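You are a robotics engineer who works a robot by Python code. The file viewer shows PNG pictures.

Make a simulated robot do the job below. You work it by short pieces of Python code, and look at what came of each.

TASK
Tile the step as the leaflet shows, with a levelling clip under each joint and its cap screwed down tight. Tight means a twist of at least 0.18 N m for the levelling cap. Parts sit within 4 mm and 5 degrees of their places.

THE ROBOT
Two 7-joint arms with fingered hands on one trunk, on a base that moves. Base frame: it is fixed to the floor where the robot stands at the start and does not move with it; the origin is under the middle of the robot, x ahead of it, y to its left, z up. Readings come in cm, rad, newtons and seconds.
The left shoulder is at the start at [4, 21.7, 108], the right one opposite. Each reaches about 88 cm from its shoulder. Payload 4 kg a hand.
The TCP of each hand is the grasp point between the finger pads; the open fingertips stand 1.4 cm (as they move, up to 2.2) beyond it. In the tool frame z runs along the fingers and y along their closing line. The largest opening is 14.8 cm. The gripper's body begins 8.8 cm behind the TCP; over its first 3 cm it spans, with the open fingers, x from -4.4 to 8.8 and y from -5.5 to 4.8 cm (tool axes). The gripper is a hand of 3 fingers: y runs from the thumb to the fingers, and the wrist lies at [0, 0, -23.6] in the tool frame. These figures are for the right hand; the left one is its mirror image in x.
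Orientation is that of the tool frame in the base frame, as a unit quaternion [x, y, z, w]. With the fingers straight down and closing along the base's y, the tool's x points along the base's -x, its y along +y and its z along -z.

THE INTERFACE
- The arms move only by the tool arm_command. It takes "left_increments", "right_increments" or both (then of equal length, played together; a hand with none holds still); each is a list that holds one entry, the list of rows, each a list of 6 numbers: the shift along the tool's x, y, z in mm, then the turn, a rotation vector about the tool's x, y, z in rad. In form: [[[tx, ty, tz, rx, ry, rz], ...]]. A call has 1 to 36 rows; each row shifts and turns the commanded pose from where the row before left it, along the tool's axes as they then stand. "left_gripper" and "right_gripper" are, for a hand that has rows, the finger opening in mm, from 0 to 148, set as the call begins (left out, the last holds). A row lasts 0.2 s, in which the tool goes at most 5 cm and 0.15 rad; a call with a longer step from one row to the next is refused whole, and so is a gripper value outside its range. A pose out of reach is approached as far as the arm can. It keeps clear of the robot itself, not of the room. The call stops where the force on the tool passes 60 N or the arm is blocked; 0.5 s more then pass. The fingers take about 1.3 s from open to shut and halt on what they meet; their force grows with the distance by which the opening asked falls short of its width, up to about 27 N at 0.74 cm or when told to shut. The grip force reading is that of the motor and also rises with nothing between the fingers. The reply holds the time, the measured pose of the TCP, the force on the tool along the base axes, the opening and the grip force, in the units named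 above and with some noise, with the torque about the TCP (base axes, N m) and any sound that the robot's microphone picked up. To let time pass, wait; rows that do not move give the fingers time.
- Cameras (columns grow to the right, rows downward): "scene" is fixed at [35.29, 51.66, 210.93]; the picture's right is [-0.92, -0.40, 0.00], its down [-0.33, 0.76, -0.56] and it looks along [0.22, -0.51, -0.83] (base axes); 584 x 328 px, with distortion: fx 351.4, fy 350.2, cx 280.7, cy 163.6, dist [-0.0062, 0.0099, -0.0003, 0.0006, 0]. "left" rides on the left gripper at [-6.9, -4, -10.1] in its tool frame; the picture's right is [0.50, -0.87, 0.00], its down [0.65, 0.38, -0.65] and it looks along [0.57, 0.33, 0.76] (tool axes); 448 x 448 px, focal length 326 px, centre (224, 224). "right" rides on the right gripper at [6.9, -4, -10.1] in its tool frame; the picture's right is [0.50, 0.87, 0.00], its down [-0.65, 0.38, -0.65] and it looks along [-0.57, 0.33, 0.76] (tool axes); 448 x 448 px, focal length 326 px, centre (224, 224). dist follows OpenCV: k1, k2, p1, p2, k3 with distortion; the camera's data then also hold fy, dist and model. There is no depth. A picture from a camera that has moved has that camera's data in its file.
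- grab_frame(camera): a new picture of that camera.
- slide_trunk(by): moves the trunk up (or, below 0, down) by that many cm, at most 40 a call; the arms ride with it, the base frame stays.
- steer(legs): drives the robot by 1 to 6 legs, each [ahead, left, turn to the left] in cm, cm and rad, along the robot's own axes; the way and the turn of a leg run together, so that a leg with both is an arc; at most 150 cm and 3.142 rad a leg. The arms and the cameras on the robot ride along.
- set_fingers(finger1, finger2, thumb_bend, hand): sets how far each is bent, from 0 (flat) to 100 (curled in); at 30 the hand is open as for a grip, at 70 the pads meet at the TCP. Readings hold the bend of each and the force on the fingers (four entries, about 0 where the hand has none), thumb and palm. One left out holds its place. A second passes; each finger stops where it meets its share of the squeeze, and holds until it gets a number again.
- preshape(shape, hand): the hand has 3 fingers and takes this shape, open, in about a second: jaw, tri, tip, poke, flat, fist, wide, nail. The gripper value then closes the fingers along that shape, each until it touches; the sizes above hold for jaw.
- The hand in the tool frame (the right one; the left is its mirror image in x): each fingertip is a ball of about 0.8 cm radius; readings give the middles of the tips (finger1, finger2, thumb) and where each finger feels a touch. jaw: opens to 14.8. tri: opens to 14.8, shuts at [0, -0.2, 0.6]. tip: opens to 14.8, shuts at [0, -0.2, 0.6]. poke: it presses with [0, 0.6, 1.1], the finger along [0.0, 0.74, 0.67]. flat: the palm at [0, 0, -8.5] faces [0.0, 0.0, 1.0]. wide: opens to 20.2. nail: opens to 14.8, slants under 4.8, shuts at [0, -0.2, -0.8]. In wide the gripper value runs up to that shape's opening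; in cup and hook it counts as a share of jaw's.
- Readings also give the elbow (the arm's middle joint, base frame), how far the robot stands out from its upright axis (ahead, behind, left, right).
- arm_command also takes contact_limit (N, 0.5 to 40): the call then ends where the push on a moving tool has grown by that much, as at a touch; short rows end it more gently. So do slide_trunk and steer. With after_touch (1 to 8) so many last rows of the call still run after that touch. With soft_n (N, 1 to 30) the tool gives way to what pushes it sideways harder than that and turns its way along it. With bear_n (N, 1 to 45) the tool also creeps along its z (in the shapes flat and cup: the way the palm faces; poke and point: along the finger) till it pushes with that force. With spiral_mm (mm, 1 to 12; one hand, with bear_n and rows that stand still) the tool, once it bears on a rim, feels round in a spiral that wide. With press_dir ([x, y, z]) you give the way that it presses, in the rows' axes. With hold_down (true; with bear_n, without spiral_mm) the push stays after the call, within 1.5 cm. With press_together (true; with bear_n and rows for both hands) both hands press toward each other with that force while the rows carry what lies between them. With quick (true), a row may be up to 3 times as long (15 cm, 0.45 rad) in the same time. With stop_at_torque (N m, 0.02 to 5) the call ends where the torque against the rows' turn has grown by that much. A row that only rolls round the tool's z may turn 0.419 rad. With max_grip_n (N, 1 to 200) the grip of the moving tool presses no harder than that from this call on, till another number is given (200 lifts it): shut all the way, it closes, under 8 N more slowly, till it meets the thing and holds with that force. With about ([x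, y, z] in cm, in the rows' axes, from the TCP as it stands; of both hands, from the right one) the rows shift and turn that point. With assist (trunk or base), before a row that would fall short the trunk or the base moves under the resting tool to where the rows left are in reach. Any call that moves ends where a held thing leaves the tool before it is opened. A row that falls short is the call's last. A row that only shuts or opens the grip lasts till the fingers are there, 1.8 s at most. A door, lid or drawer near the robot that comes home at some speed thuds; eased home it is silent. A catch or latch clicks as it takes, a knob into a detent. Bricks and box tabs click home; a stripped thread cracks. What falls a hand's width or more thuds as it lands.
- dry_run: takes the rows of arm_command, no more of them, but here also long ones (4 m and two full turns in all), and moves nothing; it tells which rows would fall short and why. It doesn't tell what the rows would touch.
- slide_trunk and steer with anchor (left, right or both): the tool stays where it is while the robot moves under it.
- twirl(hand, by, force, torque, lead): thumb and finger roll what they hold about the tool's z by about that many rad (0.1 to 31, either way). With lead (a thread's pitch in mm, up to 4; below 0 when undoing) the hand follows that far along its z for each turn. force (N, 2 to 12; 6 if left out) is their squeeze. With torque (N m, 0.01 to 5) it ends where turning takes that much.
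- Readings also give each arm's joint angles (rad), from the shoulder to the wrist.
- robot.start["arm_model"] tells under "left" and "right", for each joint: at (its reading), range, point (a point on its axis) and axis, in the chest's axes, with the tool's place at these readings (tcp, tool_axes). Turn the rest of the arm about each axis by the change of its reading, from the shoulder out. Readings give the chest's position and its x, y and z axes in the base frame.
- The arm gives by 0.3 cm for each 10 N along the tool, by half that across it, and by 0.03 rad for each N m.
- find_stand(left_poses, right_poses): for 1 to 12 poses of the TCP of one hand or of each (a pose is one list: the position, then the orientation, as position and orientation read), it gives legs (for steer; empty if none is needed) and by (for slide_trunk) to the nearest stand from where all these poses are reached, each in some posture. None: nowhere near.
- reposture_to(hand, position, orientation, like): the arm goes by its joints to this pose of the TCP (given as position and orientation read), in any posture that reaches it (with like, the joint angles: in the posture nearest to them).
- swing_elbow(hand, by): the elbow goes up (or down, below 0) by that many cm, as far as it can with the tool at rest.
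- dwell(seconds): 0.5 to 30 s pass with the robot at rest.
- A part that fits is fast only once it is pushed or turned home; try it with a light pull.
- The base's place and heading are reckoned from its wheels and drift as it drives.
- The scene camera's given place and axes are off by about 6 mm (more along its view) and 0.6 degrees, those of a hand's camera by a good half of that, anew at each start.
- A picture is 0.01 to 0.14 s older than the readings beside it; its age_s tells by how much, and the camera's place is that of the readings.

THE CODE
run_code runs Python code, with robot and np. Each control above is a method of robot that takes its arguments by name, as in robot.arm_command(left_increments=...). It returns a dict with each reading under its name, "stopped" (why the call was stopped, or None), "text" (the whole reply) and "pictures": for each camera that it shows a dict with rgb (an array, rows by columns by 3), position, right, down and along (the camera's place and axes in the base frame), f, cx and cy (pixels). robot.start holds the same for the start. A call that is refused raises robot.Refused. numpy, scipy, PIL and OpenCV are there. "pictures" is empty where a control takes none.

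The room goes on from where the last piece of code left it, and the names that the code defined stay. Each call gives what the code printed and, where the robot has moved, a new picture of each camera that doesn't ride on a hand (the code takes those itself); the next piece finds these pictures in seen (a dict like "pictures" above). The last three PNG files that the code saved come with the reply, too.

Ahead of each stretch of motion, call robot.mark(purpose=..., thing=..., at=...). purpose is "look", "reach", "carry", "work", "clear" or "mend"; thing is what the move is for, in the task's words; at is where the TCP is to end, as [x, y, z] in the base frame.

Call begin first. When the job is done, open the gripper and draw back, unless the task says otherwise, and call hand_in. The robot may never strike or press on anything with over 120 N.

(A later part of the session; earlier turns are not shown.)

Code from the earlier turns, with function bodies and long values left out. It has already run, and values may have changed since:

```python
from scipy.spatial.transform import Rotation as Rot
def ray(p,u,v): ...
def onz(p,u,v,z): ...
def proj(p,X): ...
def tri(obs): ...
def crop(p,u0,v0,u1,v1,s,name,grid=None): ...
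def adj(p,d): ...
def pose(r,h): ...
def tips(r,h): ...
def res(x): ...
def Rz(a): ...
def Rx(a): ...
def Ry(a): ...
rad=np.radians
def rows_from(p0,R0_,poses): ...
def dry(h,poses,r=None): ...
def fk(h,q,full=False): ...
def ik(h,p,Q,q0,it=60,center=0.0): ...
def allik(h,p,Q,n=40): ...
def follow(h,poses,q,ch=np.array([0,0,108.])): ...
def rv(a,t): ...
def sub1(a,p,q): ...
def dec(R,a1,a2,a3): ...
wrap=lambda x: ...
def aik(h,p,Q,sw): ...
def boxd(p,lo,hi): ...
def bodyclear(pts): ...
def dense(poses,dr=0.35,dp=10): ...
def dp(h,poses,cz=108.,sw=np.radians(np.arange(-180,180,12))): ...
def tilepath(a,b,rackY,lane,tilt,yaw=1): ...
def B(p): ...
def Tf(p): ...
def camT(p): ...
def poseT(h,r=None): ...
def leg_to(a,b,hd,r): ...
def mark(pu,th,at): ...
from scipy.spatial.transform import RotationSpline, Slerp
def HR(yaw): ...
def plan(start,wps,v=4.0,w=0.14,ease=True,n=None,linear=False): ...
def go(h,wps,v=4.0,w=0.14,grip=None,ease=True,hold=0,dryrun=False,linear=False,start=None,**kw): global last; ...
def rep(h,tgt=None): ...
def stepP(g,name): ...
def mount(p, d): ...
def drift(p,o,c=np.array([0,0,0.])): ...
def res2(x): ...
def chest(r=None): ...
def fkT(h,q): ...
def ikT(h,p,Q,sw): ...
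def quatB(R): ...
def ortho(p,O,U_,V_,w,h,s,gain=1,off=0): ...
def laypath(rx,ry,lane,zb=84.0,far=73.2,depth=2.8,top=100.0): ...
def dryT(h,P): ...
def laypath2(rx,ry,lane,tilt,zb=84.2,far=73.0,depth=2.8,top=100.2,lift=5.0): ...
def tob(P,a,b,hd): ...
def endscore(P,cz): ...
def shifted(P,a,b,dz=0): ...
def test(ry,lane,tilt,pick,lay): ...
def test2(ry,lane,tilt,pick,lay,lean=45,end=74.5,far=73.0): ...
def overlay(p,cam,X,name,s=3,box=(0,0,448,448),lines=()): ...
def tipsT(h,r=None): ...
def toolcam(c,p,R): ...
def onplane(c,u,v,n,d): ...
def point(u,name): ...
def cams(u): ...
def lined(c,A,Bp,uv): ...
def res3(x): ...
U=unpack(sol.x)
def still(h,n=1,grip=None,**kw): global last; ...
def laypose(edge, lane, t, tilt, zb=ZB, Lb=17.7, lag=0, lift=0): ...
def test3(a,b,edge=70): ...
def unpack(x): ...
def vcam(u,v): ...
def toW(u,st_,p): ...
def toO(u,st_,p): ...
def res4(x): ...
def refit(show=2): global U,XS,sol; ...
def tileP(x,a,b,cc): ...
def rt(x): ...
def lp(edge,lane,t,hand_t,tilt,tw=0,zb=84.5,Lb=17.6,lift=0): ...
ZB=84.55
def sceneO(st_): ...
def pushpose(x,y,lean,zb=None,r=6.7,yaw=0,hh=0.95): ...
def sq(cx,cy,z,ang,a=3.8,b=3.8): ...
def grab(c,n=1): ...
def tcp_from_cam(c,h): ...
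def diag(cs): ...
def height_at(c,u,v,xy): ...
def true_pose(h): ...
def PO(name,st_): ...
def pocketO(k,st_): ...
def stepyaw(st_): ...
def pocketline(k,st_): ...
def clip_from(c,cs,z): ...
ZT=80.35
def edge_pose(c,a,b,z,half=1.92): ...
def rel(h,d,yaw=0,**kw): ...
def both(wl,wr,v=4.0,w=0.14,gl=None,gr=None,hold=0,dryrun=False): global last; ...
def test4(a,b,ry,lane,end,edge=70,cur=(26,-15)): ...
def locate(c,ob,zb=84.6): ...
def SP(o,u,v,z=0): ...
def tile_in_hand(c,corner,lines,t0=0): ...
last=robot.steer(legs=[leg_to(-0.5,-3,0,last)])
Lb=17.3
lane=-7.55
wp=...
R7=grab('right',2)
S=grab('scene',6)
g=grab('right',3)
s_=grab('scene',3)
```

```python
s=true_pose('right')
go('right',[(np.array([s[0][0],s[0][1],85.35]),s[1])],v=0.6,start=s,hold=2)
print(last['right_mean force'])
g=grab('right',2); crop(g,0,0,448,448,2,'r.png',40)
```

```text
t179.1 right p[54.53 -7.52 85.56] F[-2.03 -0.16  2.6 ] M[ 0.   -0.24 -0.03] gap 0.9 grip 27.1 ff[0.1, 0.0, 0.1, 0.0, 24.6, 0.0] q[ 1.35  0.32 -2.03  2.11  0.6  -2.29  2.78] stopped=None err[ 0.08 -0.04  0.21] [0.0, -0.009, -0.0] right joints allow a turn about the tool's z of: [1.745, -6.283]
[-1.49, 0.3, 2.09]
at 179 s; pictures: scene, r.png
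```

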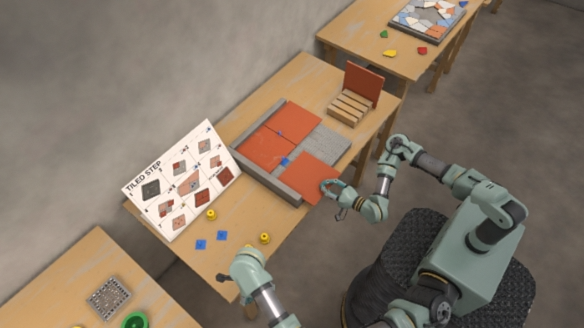

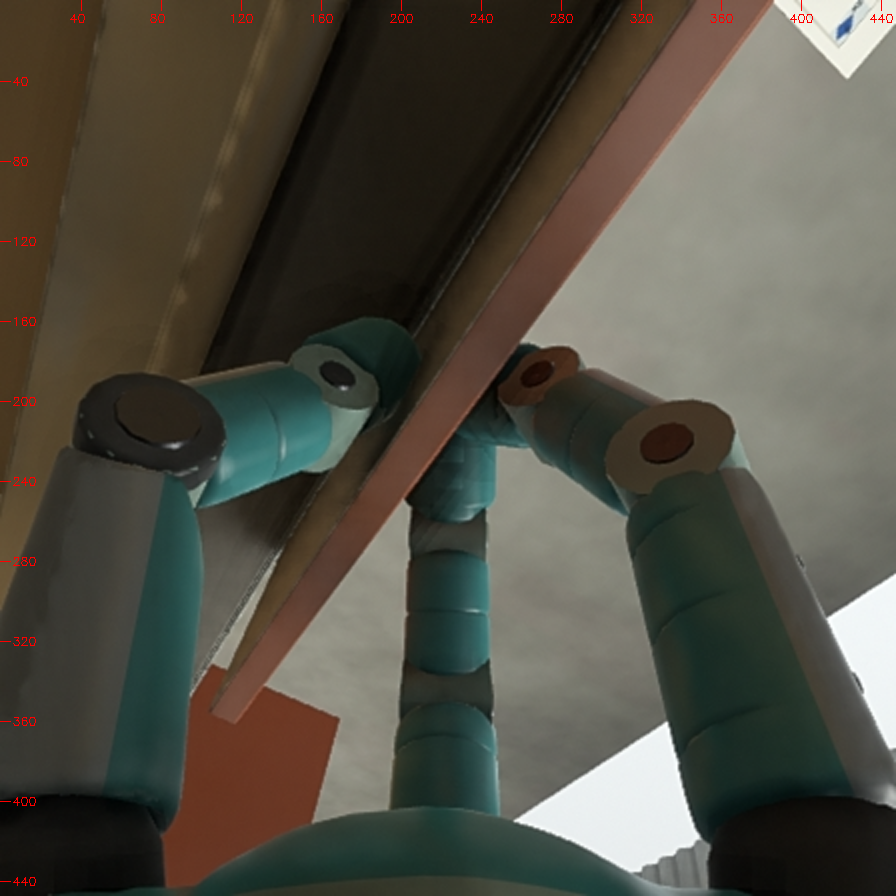

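```python
pp=pushpose(50.2,-7.5,45,hh=1.05)
mark('clear','third tile',[50.5,-7.5,85.6])
still('right',1,33)
s=true_pose('right')
go('right',[(s[0]+[-4.0,0,0.1],s[1])],v=2.0,start=s)
mark('reach','third tile',pp[0])
s=true_pose('right')
mid=((s[0]+pp[0])/2+[-1,0,1.2],Slerp([0,1],Rot.from_matrix([s[1],pp[1]]))(0.5).as_matrix())
go('right',[mid,pp],grip=120,start=s)
print(tipsT('right'))
g=grab('right',3); cR=mount(camT(g),U['dR']); crop(g,0,0,448,448,2,'r.png',40)
```

```text
t181.2 right p[54.54 -7.5  85.59] F[-0.76  0.1  -0.1 ] M[-0.02  0.02 -0.04] gap 3.26 grip 0.0 ff[0.0, 0.1, 0.0, 0.0, 0.0, 0.0] q[ 1.35  0.32 -2.03  2.11  0.6  -2.29  2.78] stopped=None right joints allow a turn about the tool's z of: [1.745, -6.283]
[[2.09, 1.19, 0.58], [-2.12, 1.32, 0.48], [-0.03, -2.51, 0.6]] [61.0, 61.0, 61.0]
t182.4 right p[50.5  -7.61 85.49] F[0.74 1.04 0.7 ] M[ 0.02  0.01 -0.03] gap 3.25 grip 0.0 ff[0.0, 0.0, 0.0, 0.0, 0.1, 0.1] q[ 1.13  0.37 -1.84  2.23  0.52 -2.4   2.6 ] stopped=None err[-0.12 -0.2  -0.22] [0.001, 0.016, -0.001] right joints allow a turn about the tool's z of: [1.571, -6.283]
t184.9 right p[52.13 -7.47 88.27] F[0.13 0.66 0.  ] M[0.02 0.02 0.01] gap 11.9 grip 0.2 ff[0.1, 0.0, 0.0, 0.0, 0.1, 0.0] q[ 1.63  0.37 -1.76  2.16  1.38 -1.94  1.43] stopped=None err[-0.03  0.03 -0.11] [0.006, -0.001, -0.001] right joints allow a turn about the tool's z of: [1.571, -4.712]
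[[ 50.14  -1.59  85.51]
 [ 57.33  -7.49  92.65]
 [ 50.28 -13.33  85.36]]
at 185 s; pictures: scene, r.png
```

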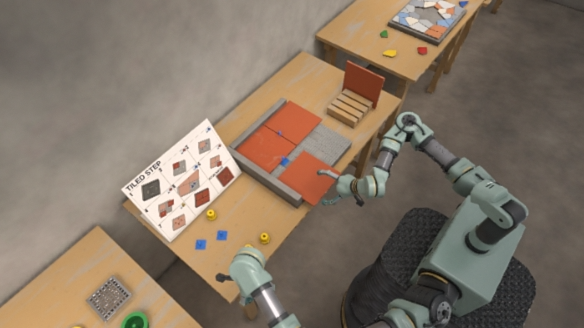

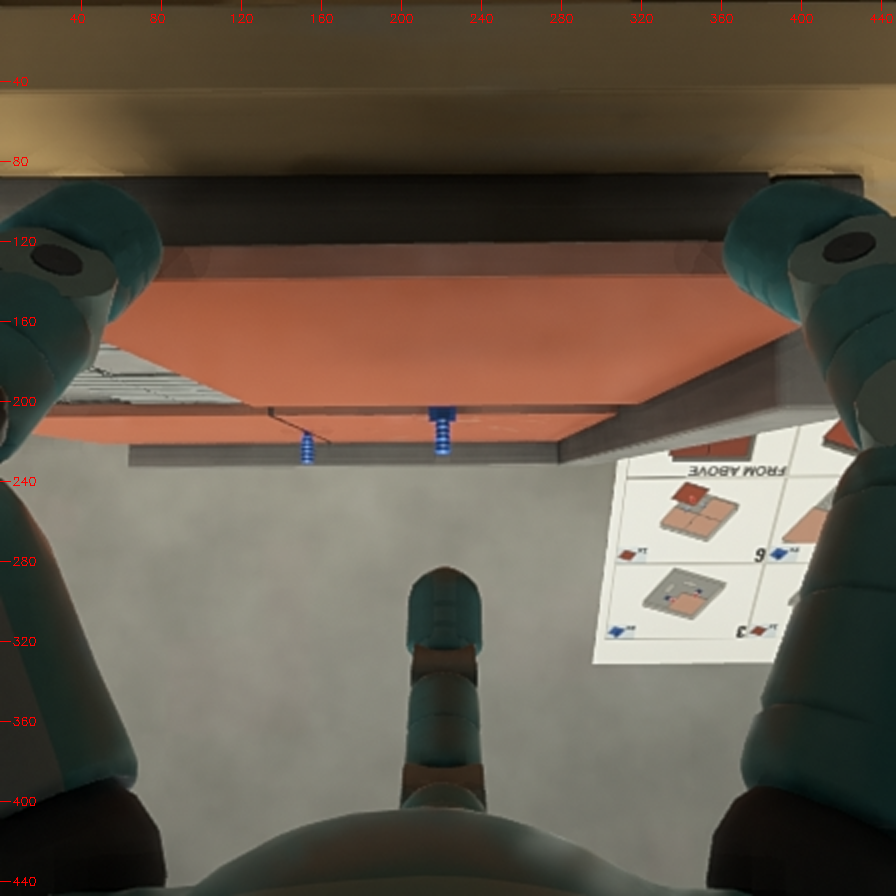

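```python
crop(g,200,150,448,250,5,'a.png',10); crop(g,30,100,278,250,5,'b.png',10)
zt=ZB+0.8
print(ZB,cR['position'])
for nm,uv in dict(nearL=(350,136),nearR=(90,139),farL=(318.5,201.5),farR=(123,202)).items(): print(nm,onz(cR,*uv,zt))
print('clipL',onz(cR,221,227,87.7), 'clipF',onz(cR,153.5,232,87.7))
```

```text
84.55 [39.   -7.46 89.53]
nearL [51.36 -2.42 85.35]
nearR [ 51.59 -12.57  85.35]
farL [70.77  2.18 85.35]
farR [ 70.3  -16.88  85.35]
clipL [72.63 -7.44 87.7 ] clipF [ 84.3  -16.81  87.7 ]
at 185 s; pictures: a.png, b.png
```

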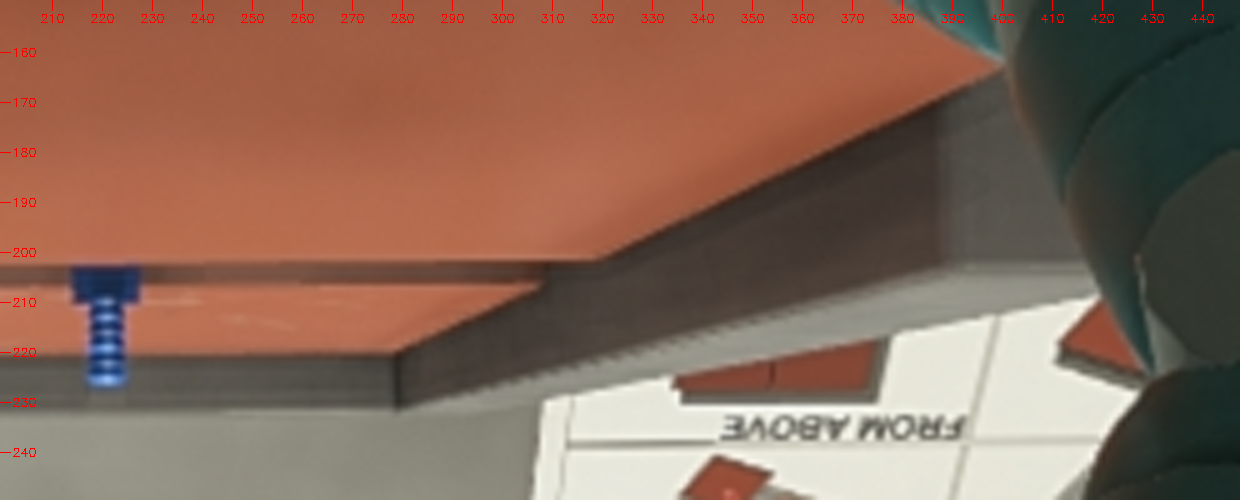

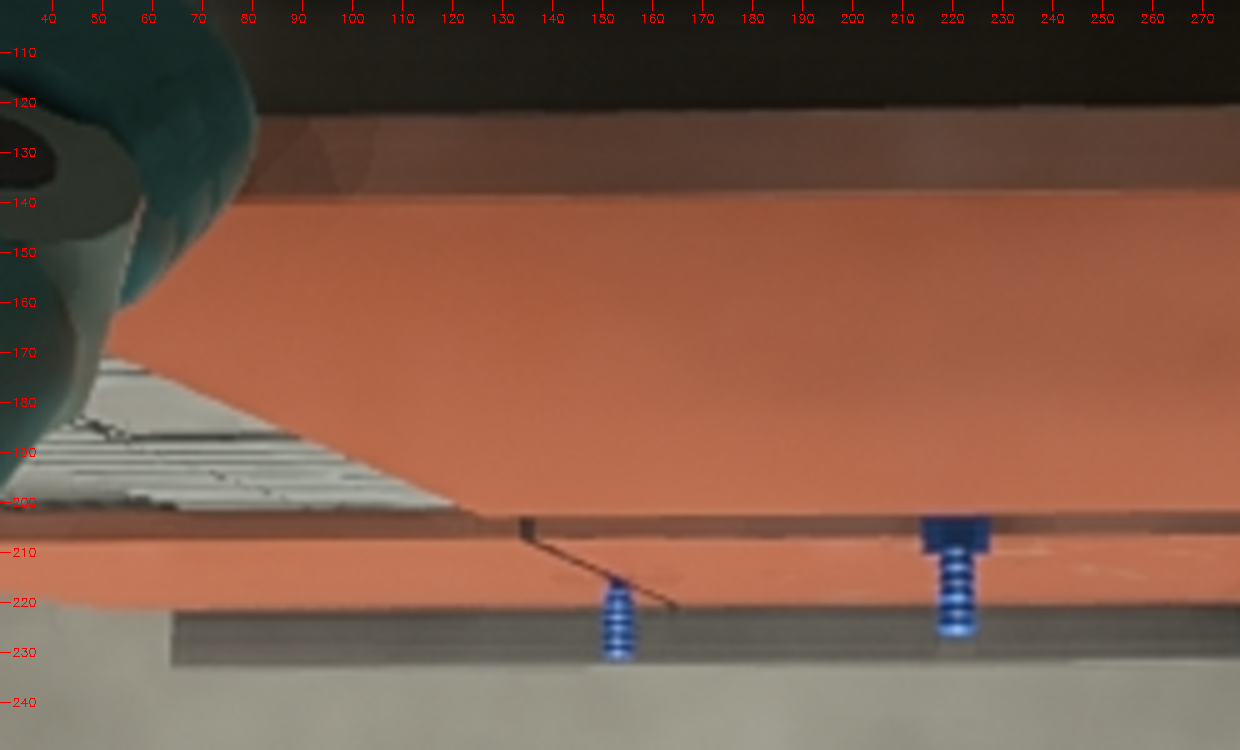

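```python
for z in (85.35,85.15):
  print(z)
  for nm,uv in dict(t3a=(400,163.3),t3b=(360,182),t3c=(318.6,201.6),t1a=(308.7,206.2),t1b=(279,220),t3r=(127,202.7),t3r2=(55,171.5),t1r=(136,207.3),t1r2=(165,221),near=(220,137.8),stem=(221,206.5)).items(): print(nm,onz(cR,*uv,z))
```

```text
85.35
t3a [55.69  1.92 85.35]
t3b [60.77  2.   85.35]
t3c [70.84  2.21 85.35]
t1a [74.69  2.27 85.35]
t1b [94.87  2.57 85.35]
t3r [ 70.83 -16.64  85.35]
t3r2 [ 57.19 -16.77  85.35]
t1r [ 74.76 -16.78  85.35]
t1r2 [ 95.51 -17.15  85.35]
near [51.51 -7.47 85.35]
stem [74.49 -7.42 85.35]
85.15
t3a [56.49  2.37 85.15]
t3b [61.81  2.45 85.15]
t3c [72.37  2.67 85.15]
t1a [76.4   2.73 85.15]
t1b [97.54  3.06 85.15]
t3r [ 72.36 -17.08  85.15]
t3r2 [ 58.06 -17.21  85.15]
t1r [ 76.48 -17.23  85.15]
t1r2 [ 98.21 -17.61  85.15]
near [52.11 -7.47 85.15]
stem [76.18 -7.42 85.15]
at 185 s; pictures: none, as the robot has not moved
```

```python
p1=pushpose(54.3,-7.25,45,hh=1.0); p2=pushpose(55.4,-7.15,45,hh=1.0)
mark('work','third tile',p2[0])
s=true_pose('right')
go('right',[p1,p2],v=0.6,start=s,hold=2,contact_limit=10)
print(last['right_mean force'],tipsT('right'))
g=grab('right',3); cR=mount(camT(g),U['dR']); crop(g,0,0,448,448,2,'r.png',40); crop(g,110,150,358,250,5,'a.png',10)
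```

```text
t187.8 right p[57.08 -7.07 88.32] F[-2.58 -0.42  0.  ] M[-0.09  0.11 -0.05] gap 11.94 grip 0.0 ff[1.0, 0.0, 0.0, 0.0, 2.1, 0.1] q[ 1.6   0.36 -1.72  1.97  1.32 -1.81  1.2 ] stopped=None err[-0.28  0.08 -0.01] [-0.006, -0.0, 0.003] right joints allow a turn about the tool's z of: [1.92, -4.538]
[-2.99, 0.5, 0.24] [[ 55.02  -1.09  85.45]
 [ 62.29  -7.01  92.69]
 [ 55.25 -12.97  85.49]]
at 188 s; pictures: scene, r.png, a.png
```

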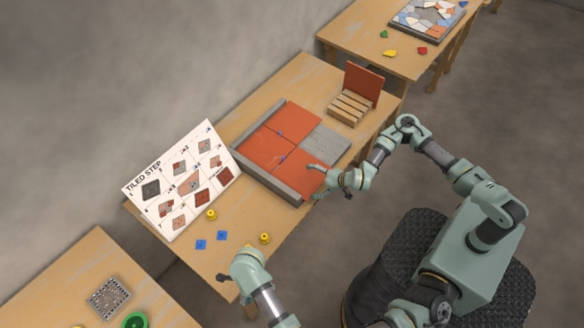

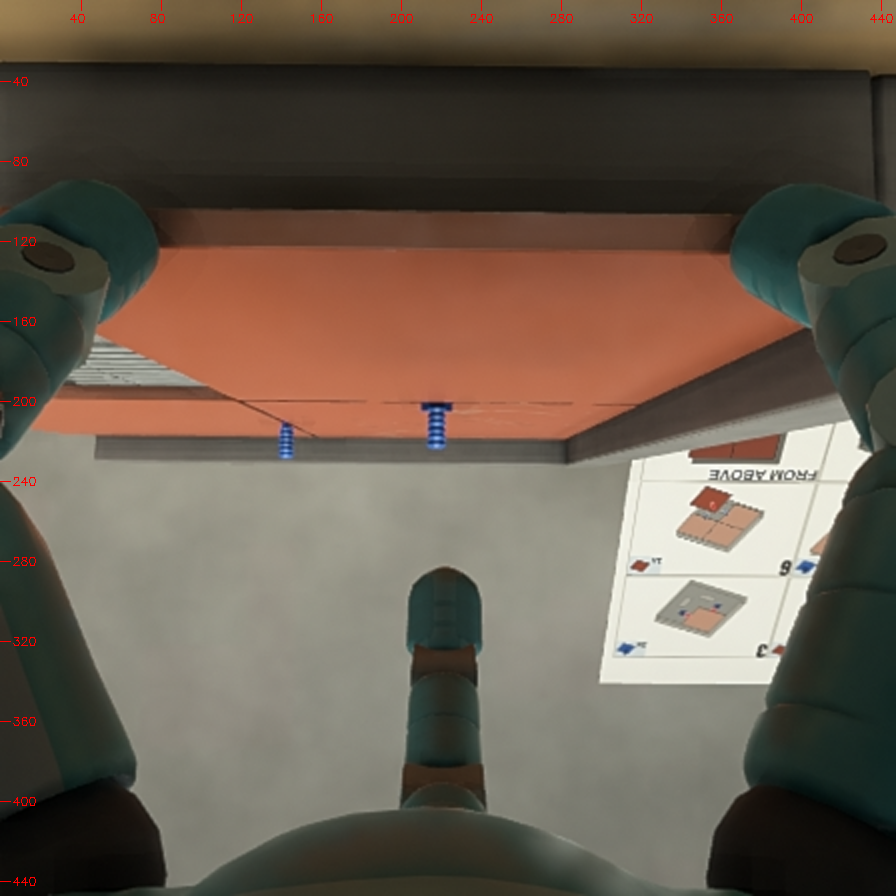

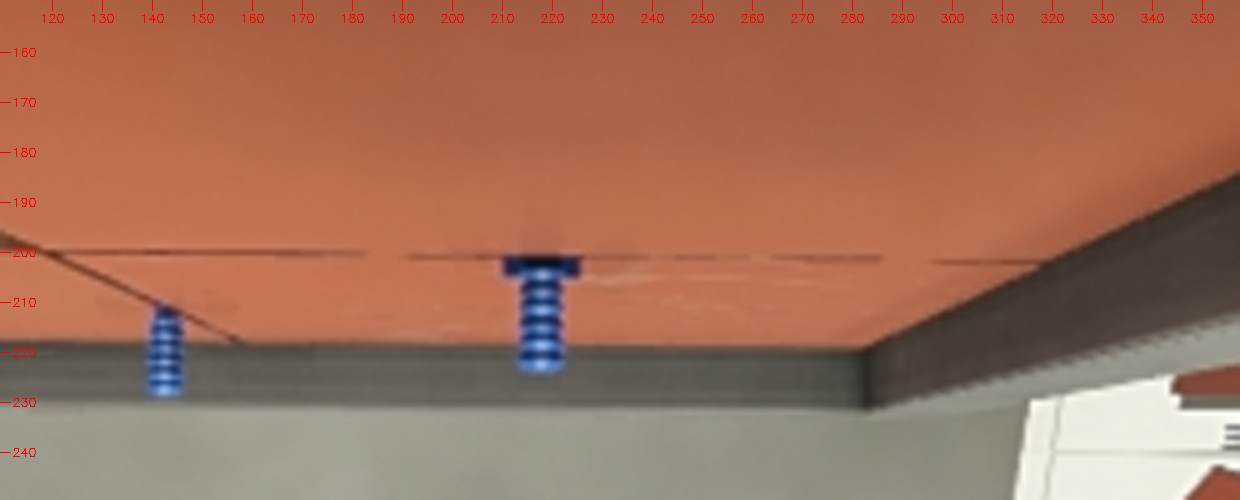

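```python
rel('right',[0.3,0.05,0],v=0.2,hold=3,contact_limit=6)
print(last['right_mean force'],tipsT('right'))
g=grab('right',3); cR=mount(camT(g),U['dR']); crop(g,110,150,358,250,5,'a.png',10)
```

```text
t189.2 right p[57.48 -7.2  88.3 ] F[-3.59 -0.91  1.3 ] M[ 0.02  0.11 -0.04] gap 11.95 grip 0.1 ff[1.3, 0.0, 0.0, 0.0, 2.4, 0.0] q[ 1.59  0.36 -1.71  1.96  1.32 -1.8   1.19] stopped=None err[-0.14 -0.19 -0.09] [0.001, 0.002, 0.001] right joints allow a turn about the tool's z of: [1.92, -4.538]
[-3.47, 0.49, 0.67] [[ 55.5   -1.32  85.34]
 [ 62.7   -7.15  92.66]
 [ 55.64 -13.1   85.47]]
at 189 s; pictures: scene, a.png
```

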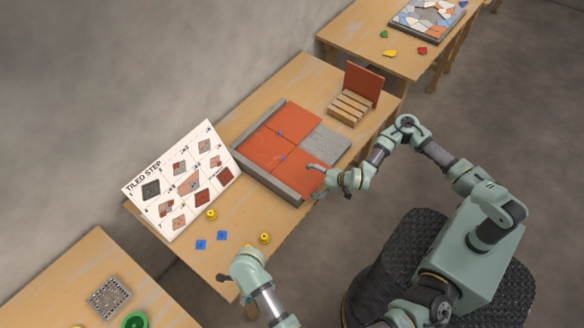

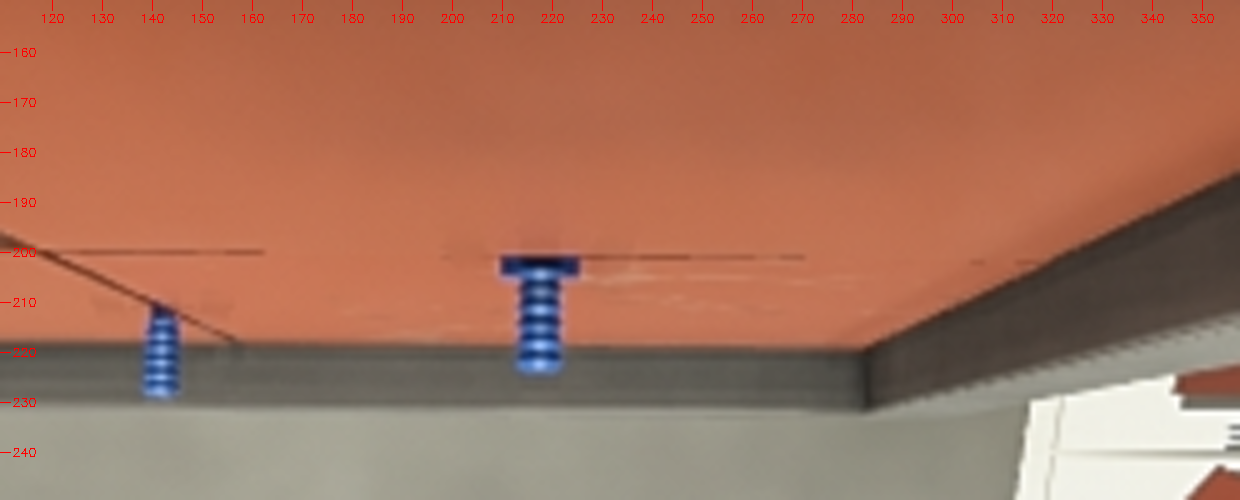

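```python
rel('right',[0.3,0.05,0],v=0.2,hold=3,contact_limit=6)
print(last['right_mean force'],tipsT('right'))
g=grab('right',3); cR=mount(camT(g),U['dR']); crop(g,110,150,358,250,5,'a.png',10)
```

```text
t190.9 right p[57.58 -6.99 88.33] F[-8.31  0.35  1.4 ] M[-0.16  0.32 -0.2 ] gap 11.98 grip 0.0 ff[2.5, 0.0, 0.0, 0.1, 5.8, 0.1] q[ 1.59  0.35 -1.71  1.94  1.32 -1.8   1.18] stopped=None err[-0.17  0.05  0.1 ] [-0.002, 0.004, -0.004] right joints allow a turn about the tool's z of: [1.92, -4.538]
[-8.0, 1.86, 2.31] [[ 55.6   -1.1   85.38]
 [ 62.82  -6.96  92.67]
 [ 55.49 -13.    85.49]]
at 191 s; pictures: scene, a.png
```

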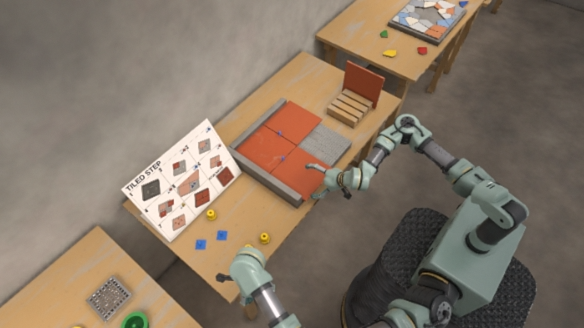

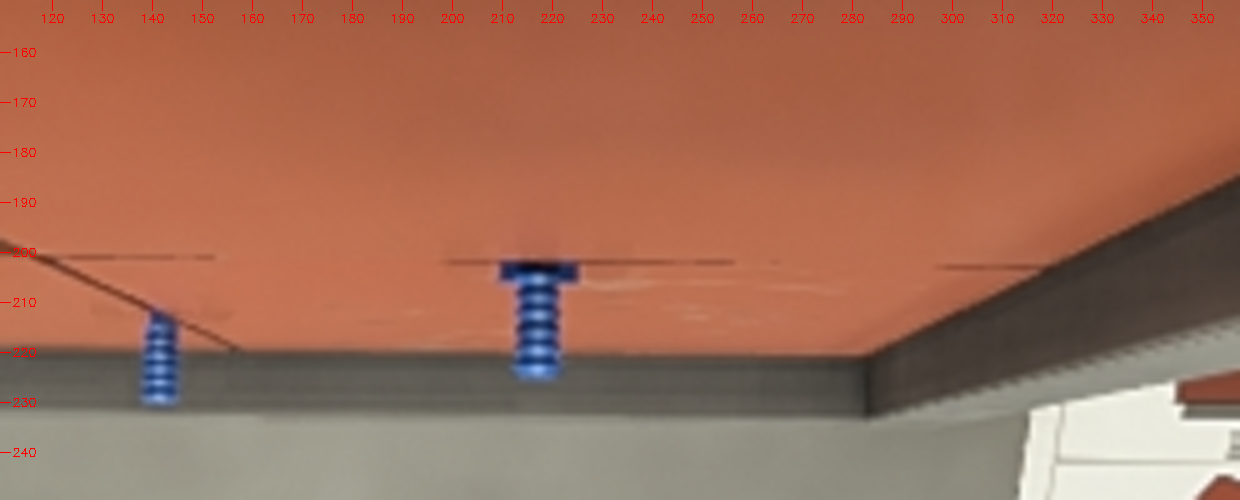

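```python
s=true_pose('right')
sl=Slerp([0,1],Rot.from_matrix([s[1],HR(0)]))
wps=[(s[0]+[-2.5,0,1.5],s[1]),(np.array([51,-19,99.]),sl(0.4).as_matrix()),(np.array([45.0,-50.0,108.]),HR(0))]
go('right',wps,start=s,dryrun=True)
print(last['robot x, y, heading'],leg_to(26,-15,0,last))
print(true_pose('left'))
```

```text
15 every row is in reach
right fingertips at the last pose, as now bent (base frame): [[25.0, -55.6, 107.0], [36.4, -58.8, 107.1], [27.9, -67.1, 107.0]]
[-1.72, -2.46, -0.282] [27.023059358661534, -12.080415703051973, 0.006237978184895909]
(array([ 45.  ,  44.31, 101.63]), array([[-0.42, -0.91,  0.  ],
       [-0.91,  0.42, -0.01],
       [ 0.  , -0.01, -1.  ]]))
at 191 s; pictures: scene
```

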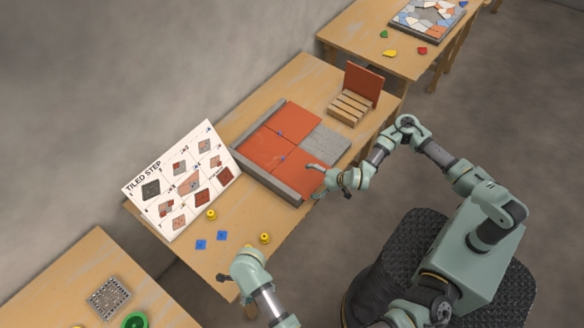

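```python
mark('clear','third tile',wps[-1][0])
go('right',wps,start=s)
mark('reach','third levelling clip',[73,32,102])
last=robot.steer(legs=[leg_to(26,-15,0,last)]); rep('left'); rep('right'); print(last['robot x, y, heading'])
g=grab('left',3); cL=mount(camT(g),U['dL']); crop(g,0,0,448,448,2,'l.png',40)
g2=grab('right',3); cR=mount(camT(g2),U['dR']); crop(g2,0,0,448,448,2,'r.png',40)
```

```text
t194.9 right p[ 45.18 -50.04 107.68] F[-0.22  0.04 -0.3 ] M[-0.01 -0.01  0.03] gap 11.94 grip 0.1 ff[0.0, 0.1, 0.0, 0.1, 0.0, 0.2] q[ 2.27  1.05 -1.89  1.35  2.82 -2.48 -0.31] stopped=None err[ 0.18 -0.04 -0.32] [0.008, -0.011, 0.001] right joints allow a turn about the tool's z of: [3.665, -2.793]
t197.2 left p[ 72.35  32.22 101.79] F[ 0.42 -0.4   0.  ] M[-0.01 -0.03 -0.01] gap 3.2 grip 0.1 ff[0.0, 0.1, 0.0, 0.1, 0.0, 0.0] q[ 2.34  1.11 -2.13  1.49 -2.    2.15 -0.86] stopped=None
t197.2 right p[ 72.62 -62.09 107.77] F[ 0.07  0.12 -0.6 ] M[-0.04 -0.01  0.01] gap 11.94 grip 0.0 ff[0.1, 0.0, 0.1, 0.0, 0.0, 0.0] q[ 2.27  1.05 -1.89  1.35  2.82 -2.48 -0.31] stopped=None
[21.22, -21.66, -0.281]
at 197 s; pictures: scene, l.png, r.png
```

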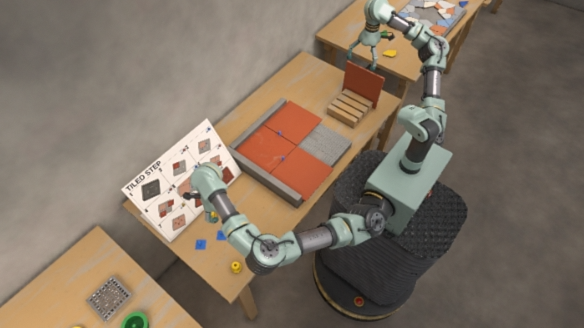

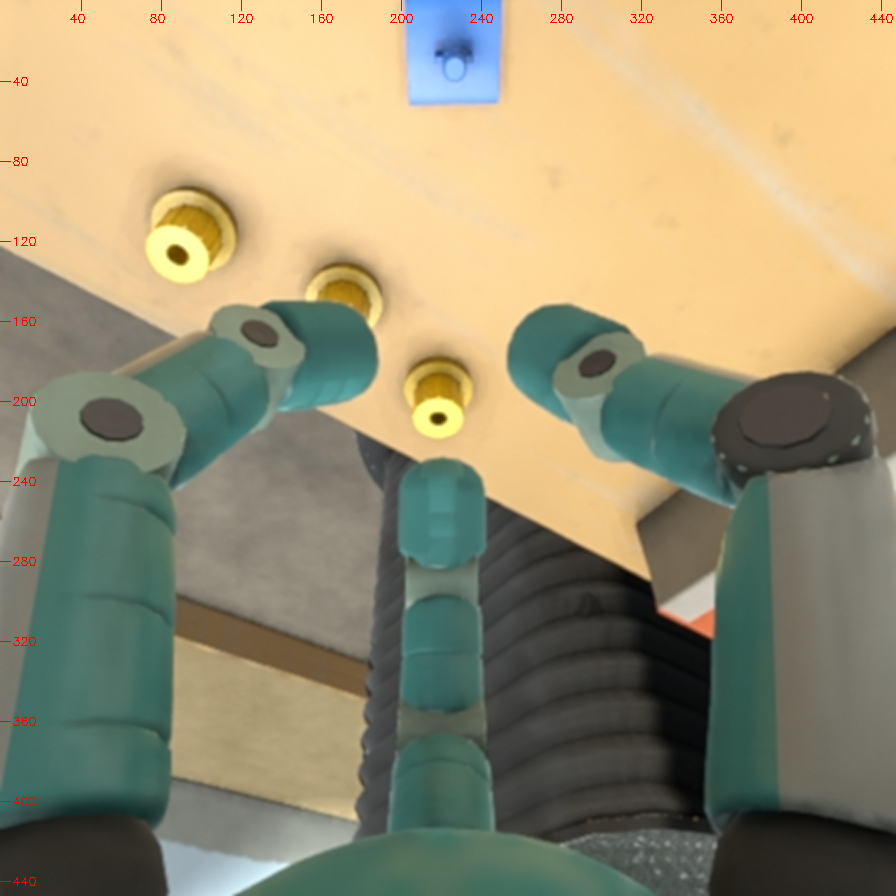

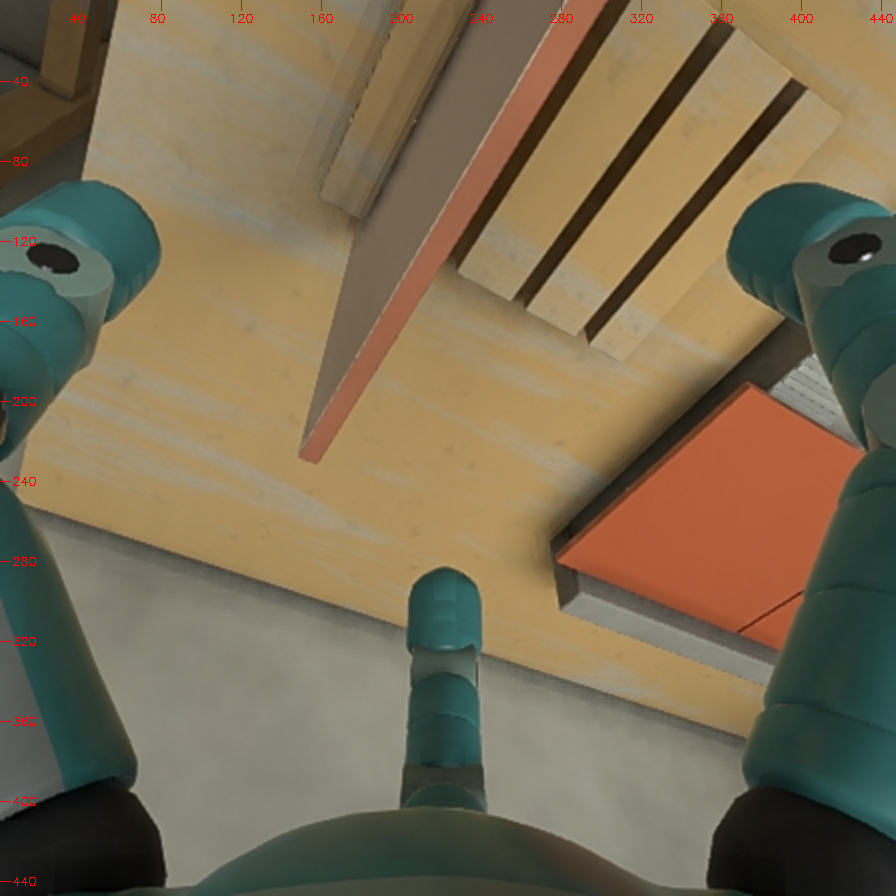

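```python
crop(g,180,0,280,70,10,'a.png',10)
print(ZT, cL['position'])
print(edge_pose(cL,(204.5,51.5),(249,50.5),ZT+0.2), edge_pose(cL,(249,50.5),(204.5,51.5),ZT+0.2))
print('stem',onz(cL,227,33,ZT+3.2))
for nm,uv in dict(B=(218.5,208.5),D=(88.5,127)).items(): print(nm,onz(cL,*uv,ZT+3.4))
print(true_pose('left'))
```

```text
80.35 [ 79.    36.77 112.17]
(np.float64(3.914905639823206), np.float64(-53.37290188470669), array([72.  , 30.9 , 80.55])) (np.float64(3.914905639823206), np.float64(126.62709811529331), array([75.08, 33.19, 80.55]))
stem [75.09 33.21 83.55]
B [60.78 23.99 83.75]
D [61.7  39.1  83.75]
(array([ 72.33,  31.95, 101.58]), array([[-0.42, -0.91,  0.  ],
       [-0.91,  0.42, -0.01],
       [ 0.01, -0.01, -1.  ]]))
at 197 s; pictures: a.png
```

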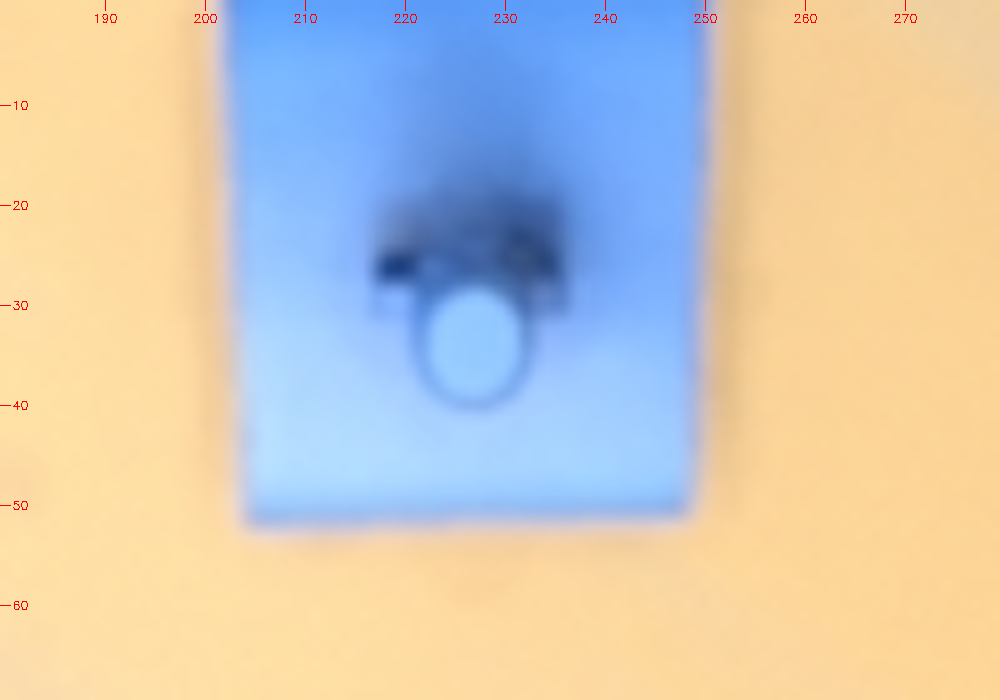

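```python
mark('reach','third levelling clip',[75.0,33.15,82.7])
s=true_pose('left')
go('left',[(np.array([75.0,33.15,87.0]),HR(66.6))],start=s,v=3.5)
g=grab('left',3); cL=mount(camT(g),U['dL']); crop(g,120,40,330,250,4,'l.png',10)
print(true_pose('left'))
```

```text
t198.9 left p[75.1  33.37 87.11] F[-0.47  0.18  0.6 ] M[-0.01  0.01 -0.01] gap 3.2 grip 0.0 ff[0.0, 0.1, 0.0, 0.1, 0.0, 0.1] q[ 1.96  1.15 -2.05  1.49 -1.95  1.76 -0.66] stopped=None err[0.1  0.22 0.11] [-0.001, 0.004, -0.002] left joints allow a turn about the tool's z of: [2.269, -3.665]
(array([75.05, 33.34, 87.12]), array([[-0.4 , -0.92,  0.  ],
       [-0.92,  0.4 , -0.  ],
       [ 0.  , -0.  , -1.  ]]))
at 199 s; pictures: scene, l.png
```

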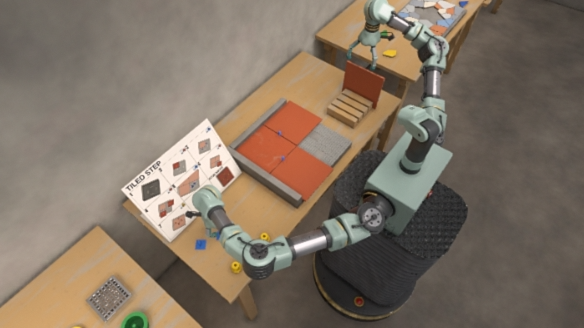

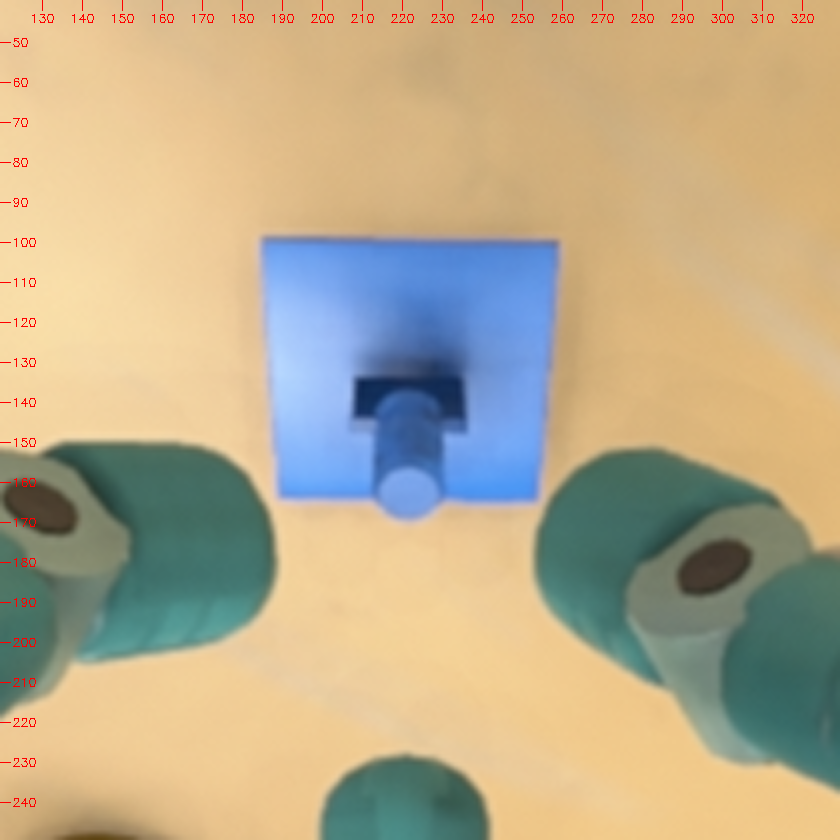

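```python
cs=[(185,98.5),(259.3,99.8),(254,164.7),(189,163.8)]
cc,an,ln=clip_from(cL,cs,ZT+0.2); print(cc,an,ln)
print('stem',onz(cL,221.5,162.7,ZT+3.2), 'tcp',true_pose('left')[0], tcp_from_cam(camT(g),'left')[0])
```

```text
[75.15 33.39 80.55] -53.95629008962128 [3.89 3.88 3.91 3.88]
stem [75.06 33.34 83.55] tcp [75.05 33.34 87.12] [75.05 33.34 87.12]
at 199 s; pictures: none, as the robot has not moved
```

```python
s=tcp_from_cam(camT(g),'left')
go('left',[(np.array([75.05,33.32,82.72]),s[1])],start=s,v=1.5)
still('left',7,0,max_grip_n=5)
g=grab('left',3); cL=mount(camT(g),U['dL']); crop(g,120,100,330,310,4,'l.png',10)
print(tcp_from_cam(camT(g),'left')[0])
```

```text
t200.2 left p[75.2  33.36 82.68] F[-0.07  0.6   0.4 ] M[-0.01 -0.02 -0.01] gap 3.2 grip 0.1 ff[0.0, 0.1, 0.0, 0.1, 0.0, 0.0] q[ 1.84  1.15 -2.03  1.49 -1.93  1.64 -0.6 ] stopped=None err[ 0.15  0.04 -0.04] [0.0, 0.003, -0.001] left joints allow a turn about the tool's z of: [2.443, -3.665]
t202.7 left p[75.21 33.35 82.68] F[-0.01  0.41 -0.6 ] M[-0.02  0.    0.03] gap 0.59 grip 5.0 ff[4.5, 5.1, 0.1, 0.1, 4.3, 0.1] q[ 1.84  1.15 -2.03  1.49 -1.93  1.64 -0.6 ] stopped=None left joints allow a turn about the tool's z of: [2.443, -3.665]
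[[-0.78, 0.38, 0.61], [0.99, 0.62, 0.52], [0.02, -0.98, 0.61]] [69.0, 68.0, 68.0]
[75.06 33.25 82.68]
at 203 s; pictures: scene, l.png
```

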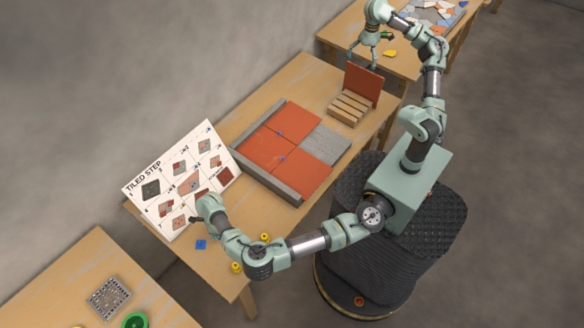

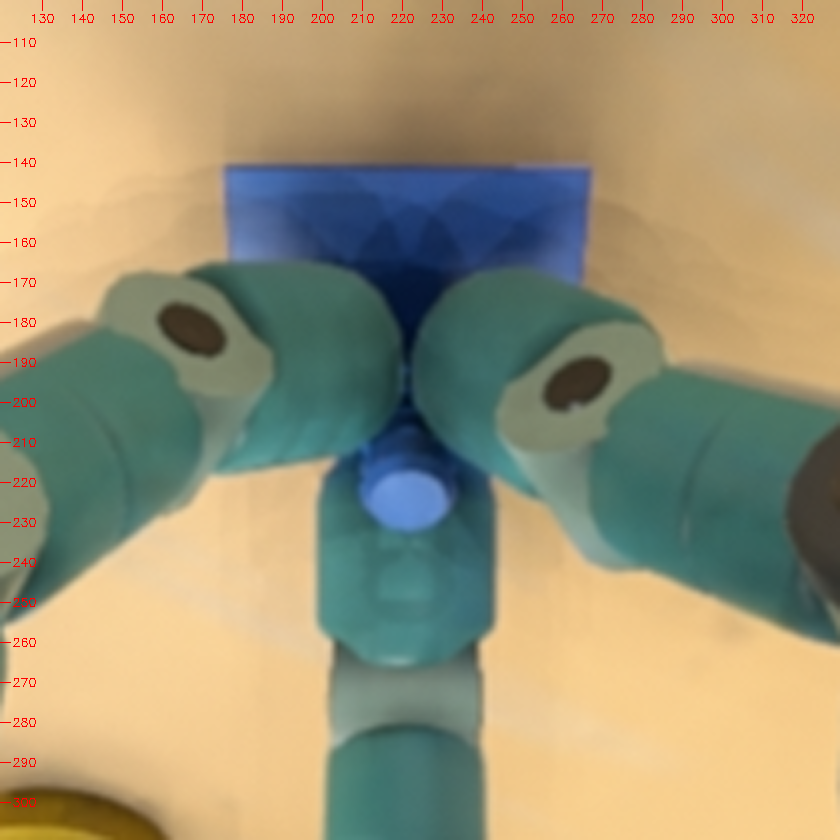

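```python
print(edge_pose(cL,(175.7,141),(267.3,141.6),ZT+0.2))
s=tcp_from_cam(camT(g),'left')
mark('carry','third levelling clip',[66.6,-17.7,86.9])
wps=[(s[0]+[0,0,4],s[1]),(np.array([73.5,24,91.8]),HR(76)),(np.array([69.5,0,92.2]),HR(102)),(np.array([66.8,-17.5,90.6]),HR(119)),(np.array([66.6,-20.4,88.2]),HR(120))]
go('left',wps,start=s,dryrun=True)
go('left',wps,start=s,v=3.5)
g=grab('left',3); cL=mount(camT(g),U['dL']); crop(g,0,0,448,448,2,'l.png',20); crop(g,120,40,330,250,4,'a.png',10)
print(tcp_from_cam(camT(g),'left'))
```

```text
(np.float64(3.8750786549041067), np.float64(-53.55989407479833), array([75.02, 33.23, 80.55]))
17 every row is in reach
left fingertips at the last pose, as now bent (base frame): [[58.1, -37.0, 87.5], [58.4, -38.8, 87.5], [59.7, -37.4, 87.5]]
t207.8 left p[ 66.75 -20.28  88.06] F[0.74 0.31 0.9 ] M[-0.01  0.01 -0.03] gap 0.58 grip 5.1 ff[3.7, 4.2, 0.0, 0.0, 4.0, 0.0] q[ 1.73  0.12 -1.63  1.81 -1.99  1.8   1.66] stopped=None err[ 0.15  0.12 -0.14] [0.003, 0.001, 0.003] left joints allow a turn about the tool's z of: [4.712, -1.92]
(array([ 66.77, -20.44,  88.04]), array([[ 0.5 , -0.86, -0.  ],
       [-0.86, -0.5 ,  0.  ],
       [-0.  , -0.  , -1.  ]]))
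at 208 s; pictures: scene, l.png, a.png
```

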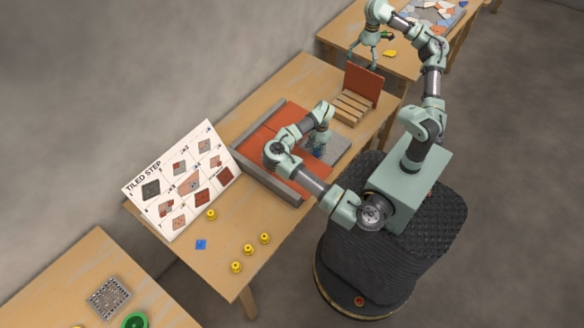

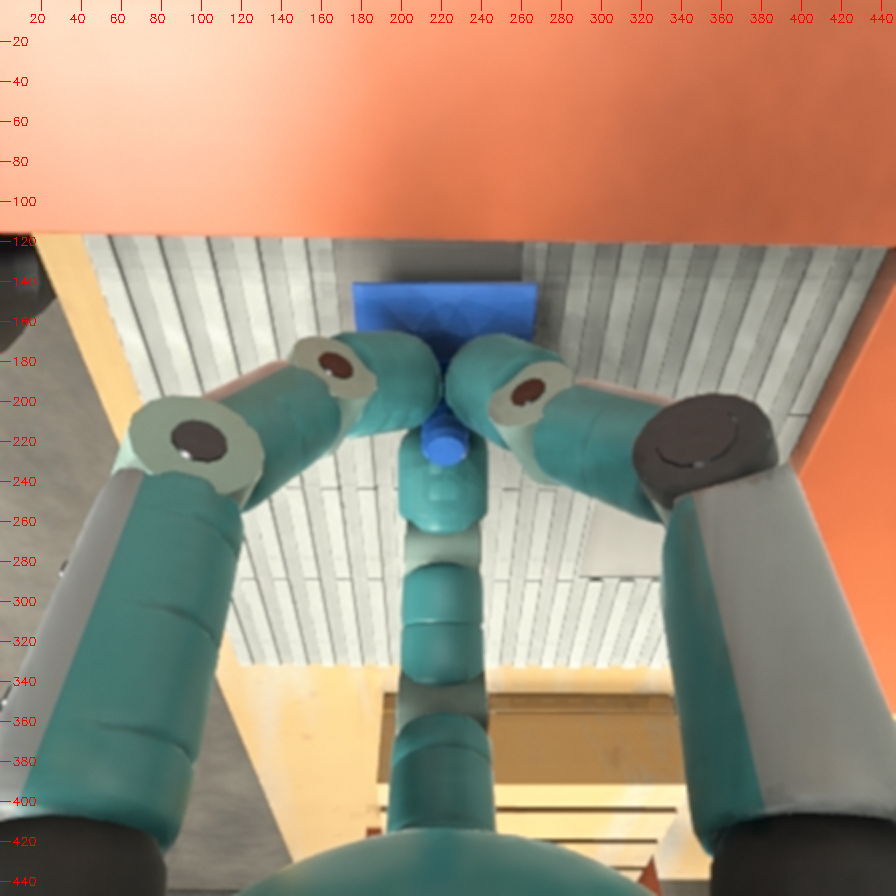

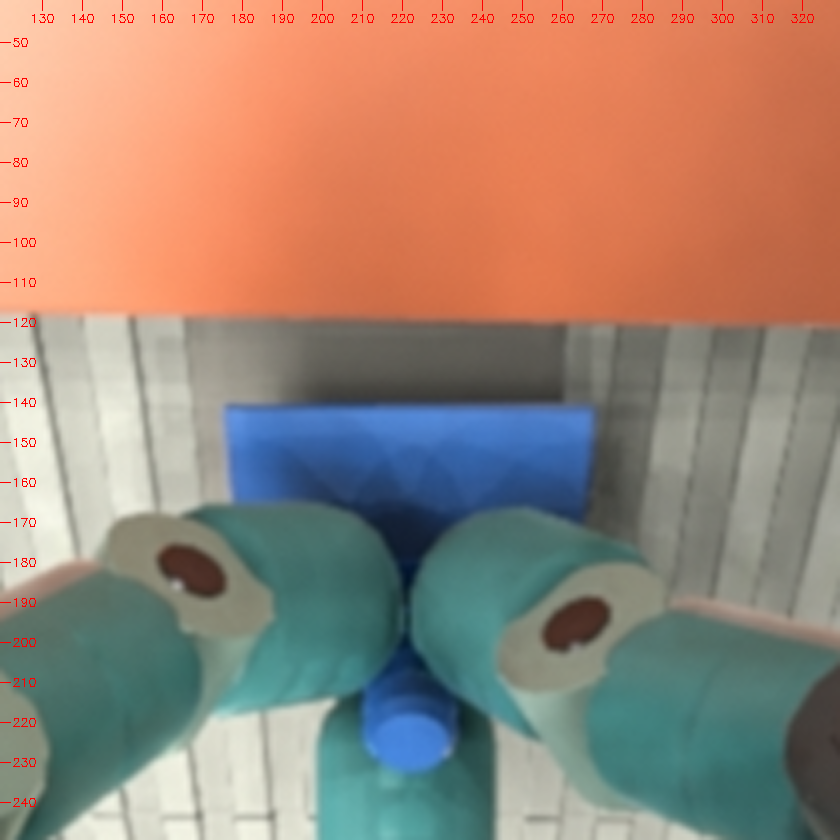

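```python
tp=tcp_from_cam(camT(g),'left')
zb=84.75
for nm,uv in dict(pl=(165.3,120),pl2=(169,165),pr=(260.7,122),pr2=(259.5,139)).items(): print(nm,onz(cL,*uv,zb))
e1,e2=onz(cL,20,115.5,zb+0.8),onz(cL,440,123.3,zb+0.8); print(e1,e2,np.degrees(np.arctan2(*(e2-e1)[1::-1])))
print('clip',edge_pose(cL,(176,141),(268.3,141.3),tp[0][2]-(82.68-80.55)))
print('bed front',onz(cL,41,116.5,zb),onz(cL,118,332,zb), 'far tile edge',onz(cL,447,140,zb+.8),onz(cL,399,232,zb+0.8))
print('R pocket',onz(cL,289.5,287,zb),onz(cL,296,255,zb),onz(cL,330,288.5,zb))
```

```text
pl [ 64.27 -18.14  84.75]
pl2 [ 64.21 -20.41  84.75]
pr [ 68.49 -18.19  84.75]
pr2 [ 68.5  -19.    84.75]
[ 58.46 -17.67  85.55] [ 75.93 -17.84  85.55] -0.5423925083451708
clip (np.float64(3.906393668993409), np.float64(0.33754041446332983), array([ 66.8 , -20.47,  85.91]))
bed front [ 58.85 -18.04  84.75] [ 58.75 -35.37  84.75] far tile edge [ 76.57 -18.59  85.55] [ 76.43 -23.97  85.55]
R pocket [ 71.41 -29.73  84.75] [ 71.37 -26.63  84.75] [ 74.19 -29.87  84.75]
at 208 s; pictures: none, as the robot has not moved
```

```python
R1=Rz(rad(-0.8))@tp[1]
p1=tp[0]+[-0.44,0.17,-0.5]
go('left',[(p1,R1),(np.r_[p1[:2],86.55],R1)],start=tp,v=0.25,linear=True,contact_limit=2,hold=0)
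g=grab('left',3); cL=mount(camT(g),U['dL']); crop(g,120,80,330,290,4,'a.png',10)
tp=tcp_from_cam(camT(g),'left'); print(tp[0])
```

```text
t210.1 left p[ 66.36 -20.    86.86] F[-0.43 -0.33  0.  ] M[0.02 0.01 0.01] gap 0.59 grip 5.6 ff[3.9, 4.9, 0.0, 0.1, 4.4, 0.0] q[ 1.71  0.12 -1.65  1.84 -2.01  1.79  1.67] stopped=stopped in row 8 (left hand): the force on the tool changed by as much as was asked; the commanded pose now lies on the row's line, as far along as the tool got err[0.04 0.27 0.31] [0.003, 0.002, -0.002] left joints allow a turn about the tool's z of: [4.712, -1.92] stopped in row 8 (left hand): the force on the tool changed by as much as was asked; the commanded pose now lies on the row's line, as far along as the tool got
[ 66.28 -20.17  86.71]
at 210 s; pictures: scene, a.png
```

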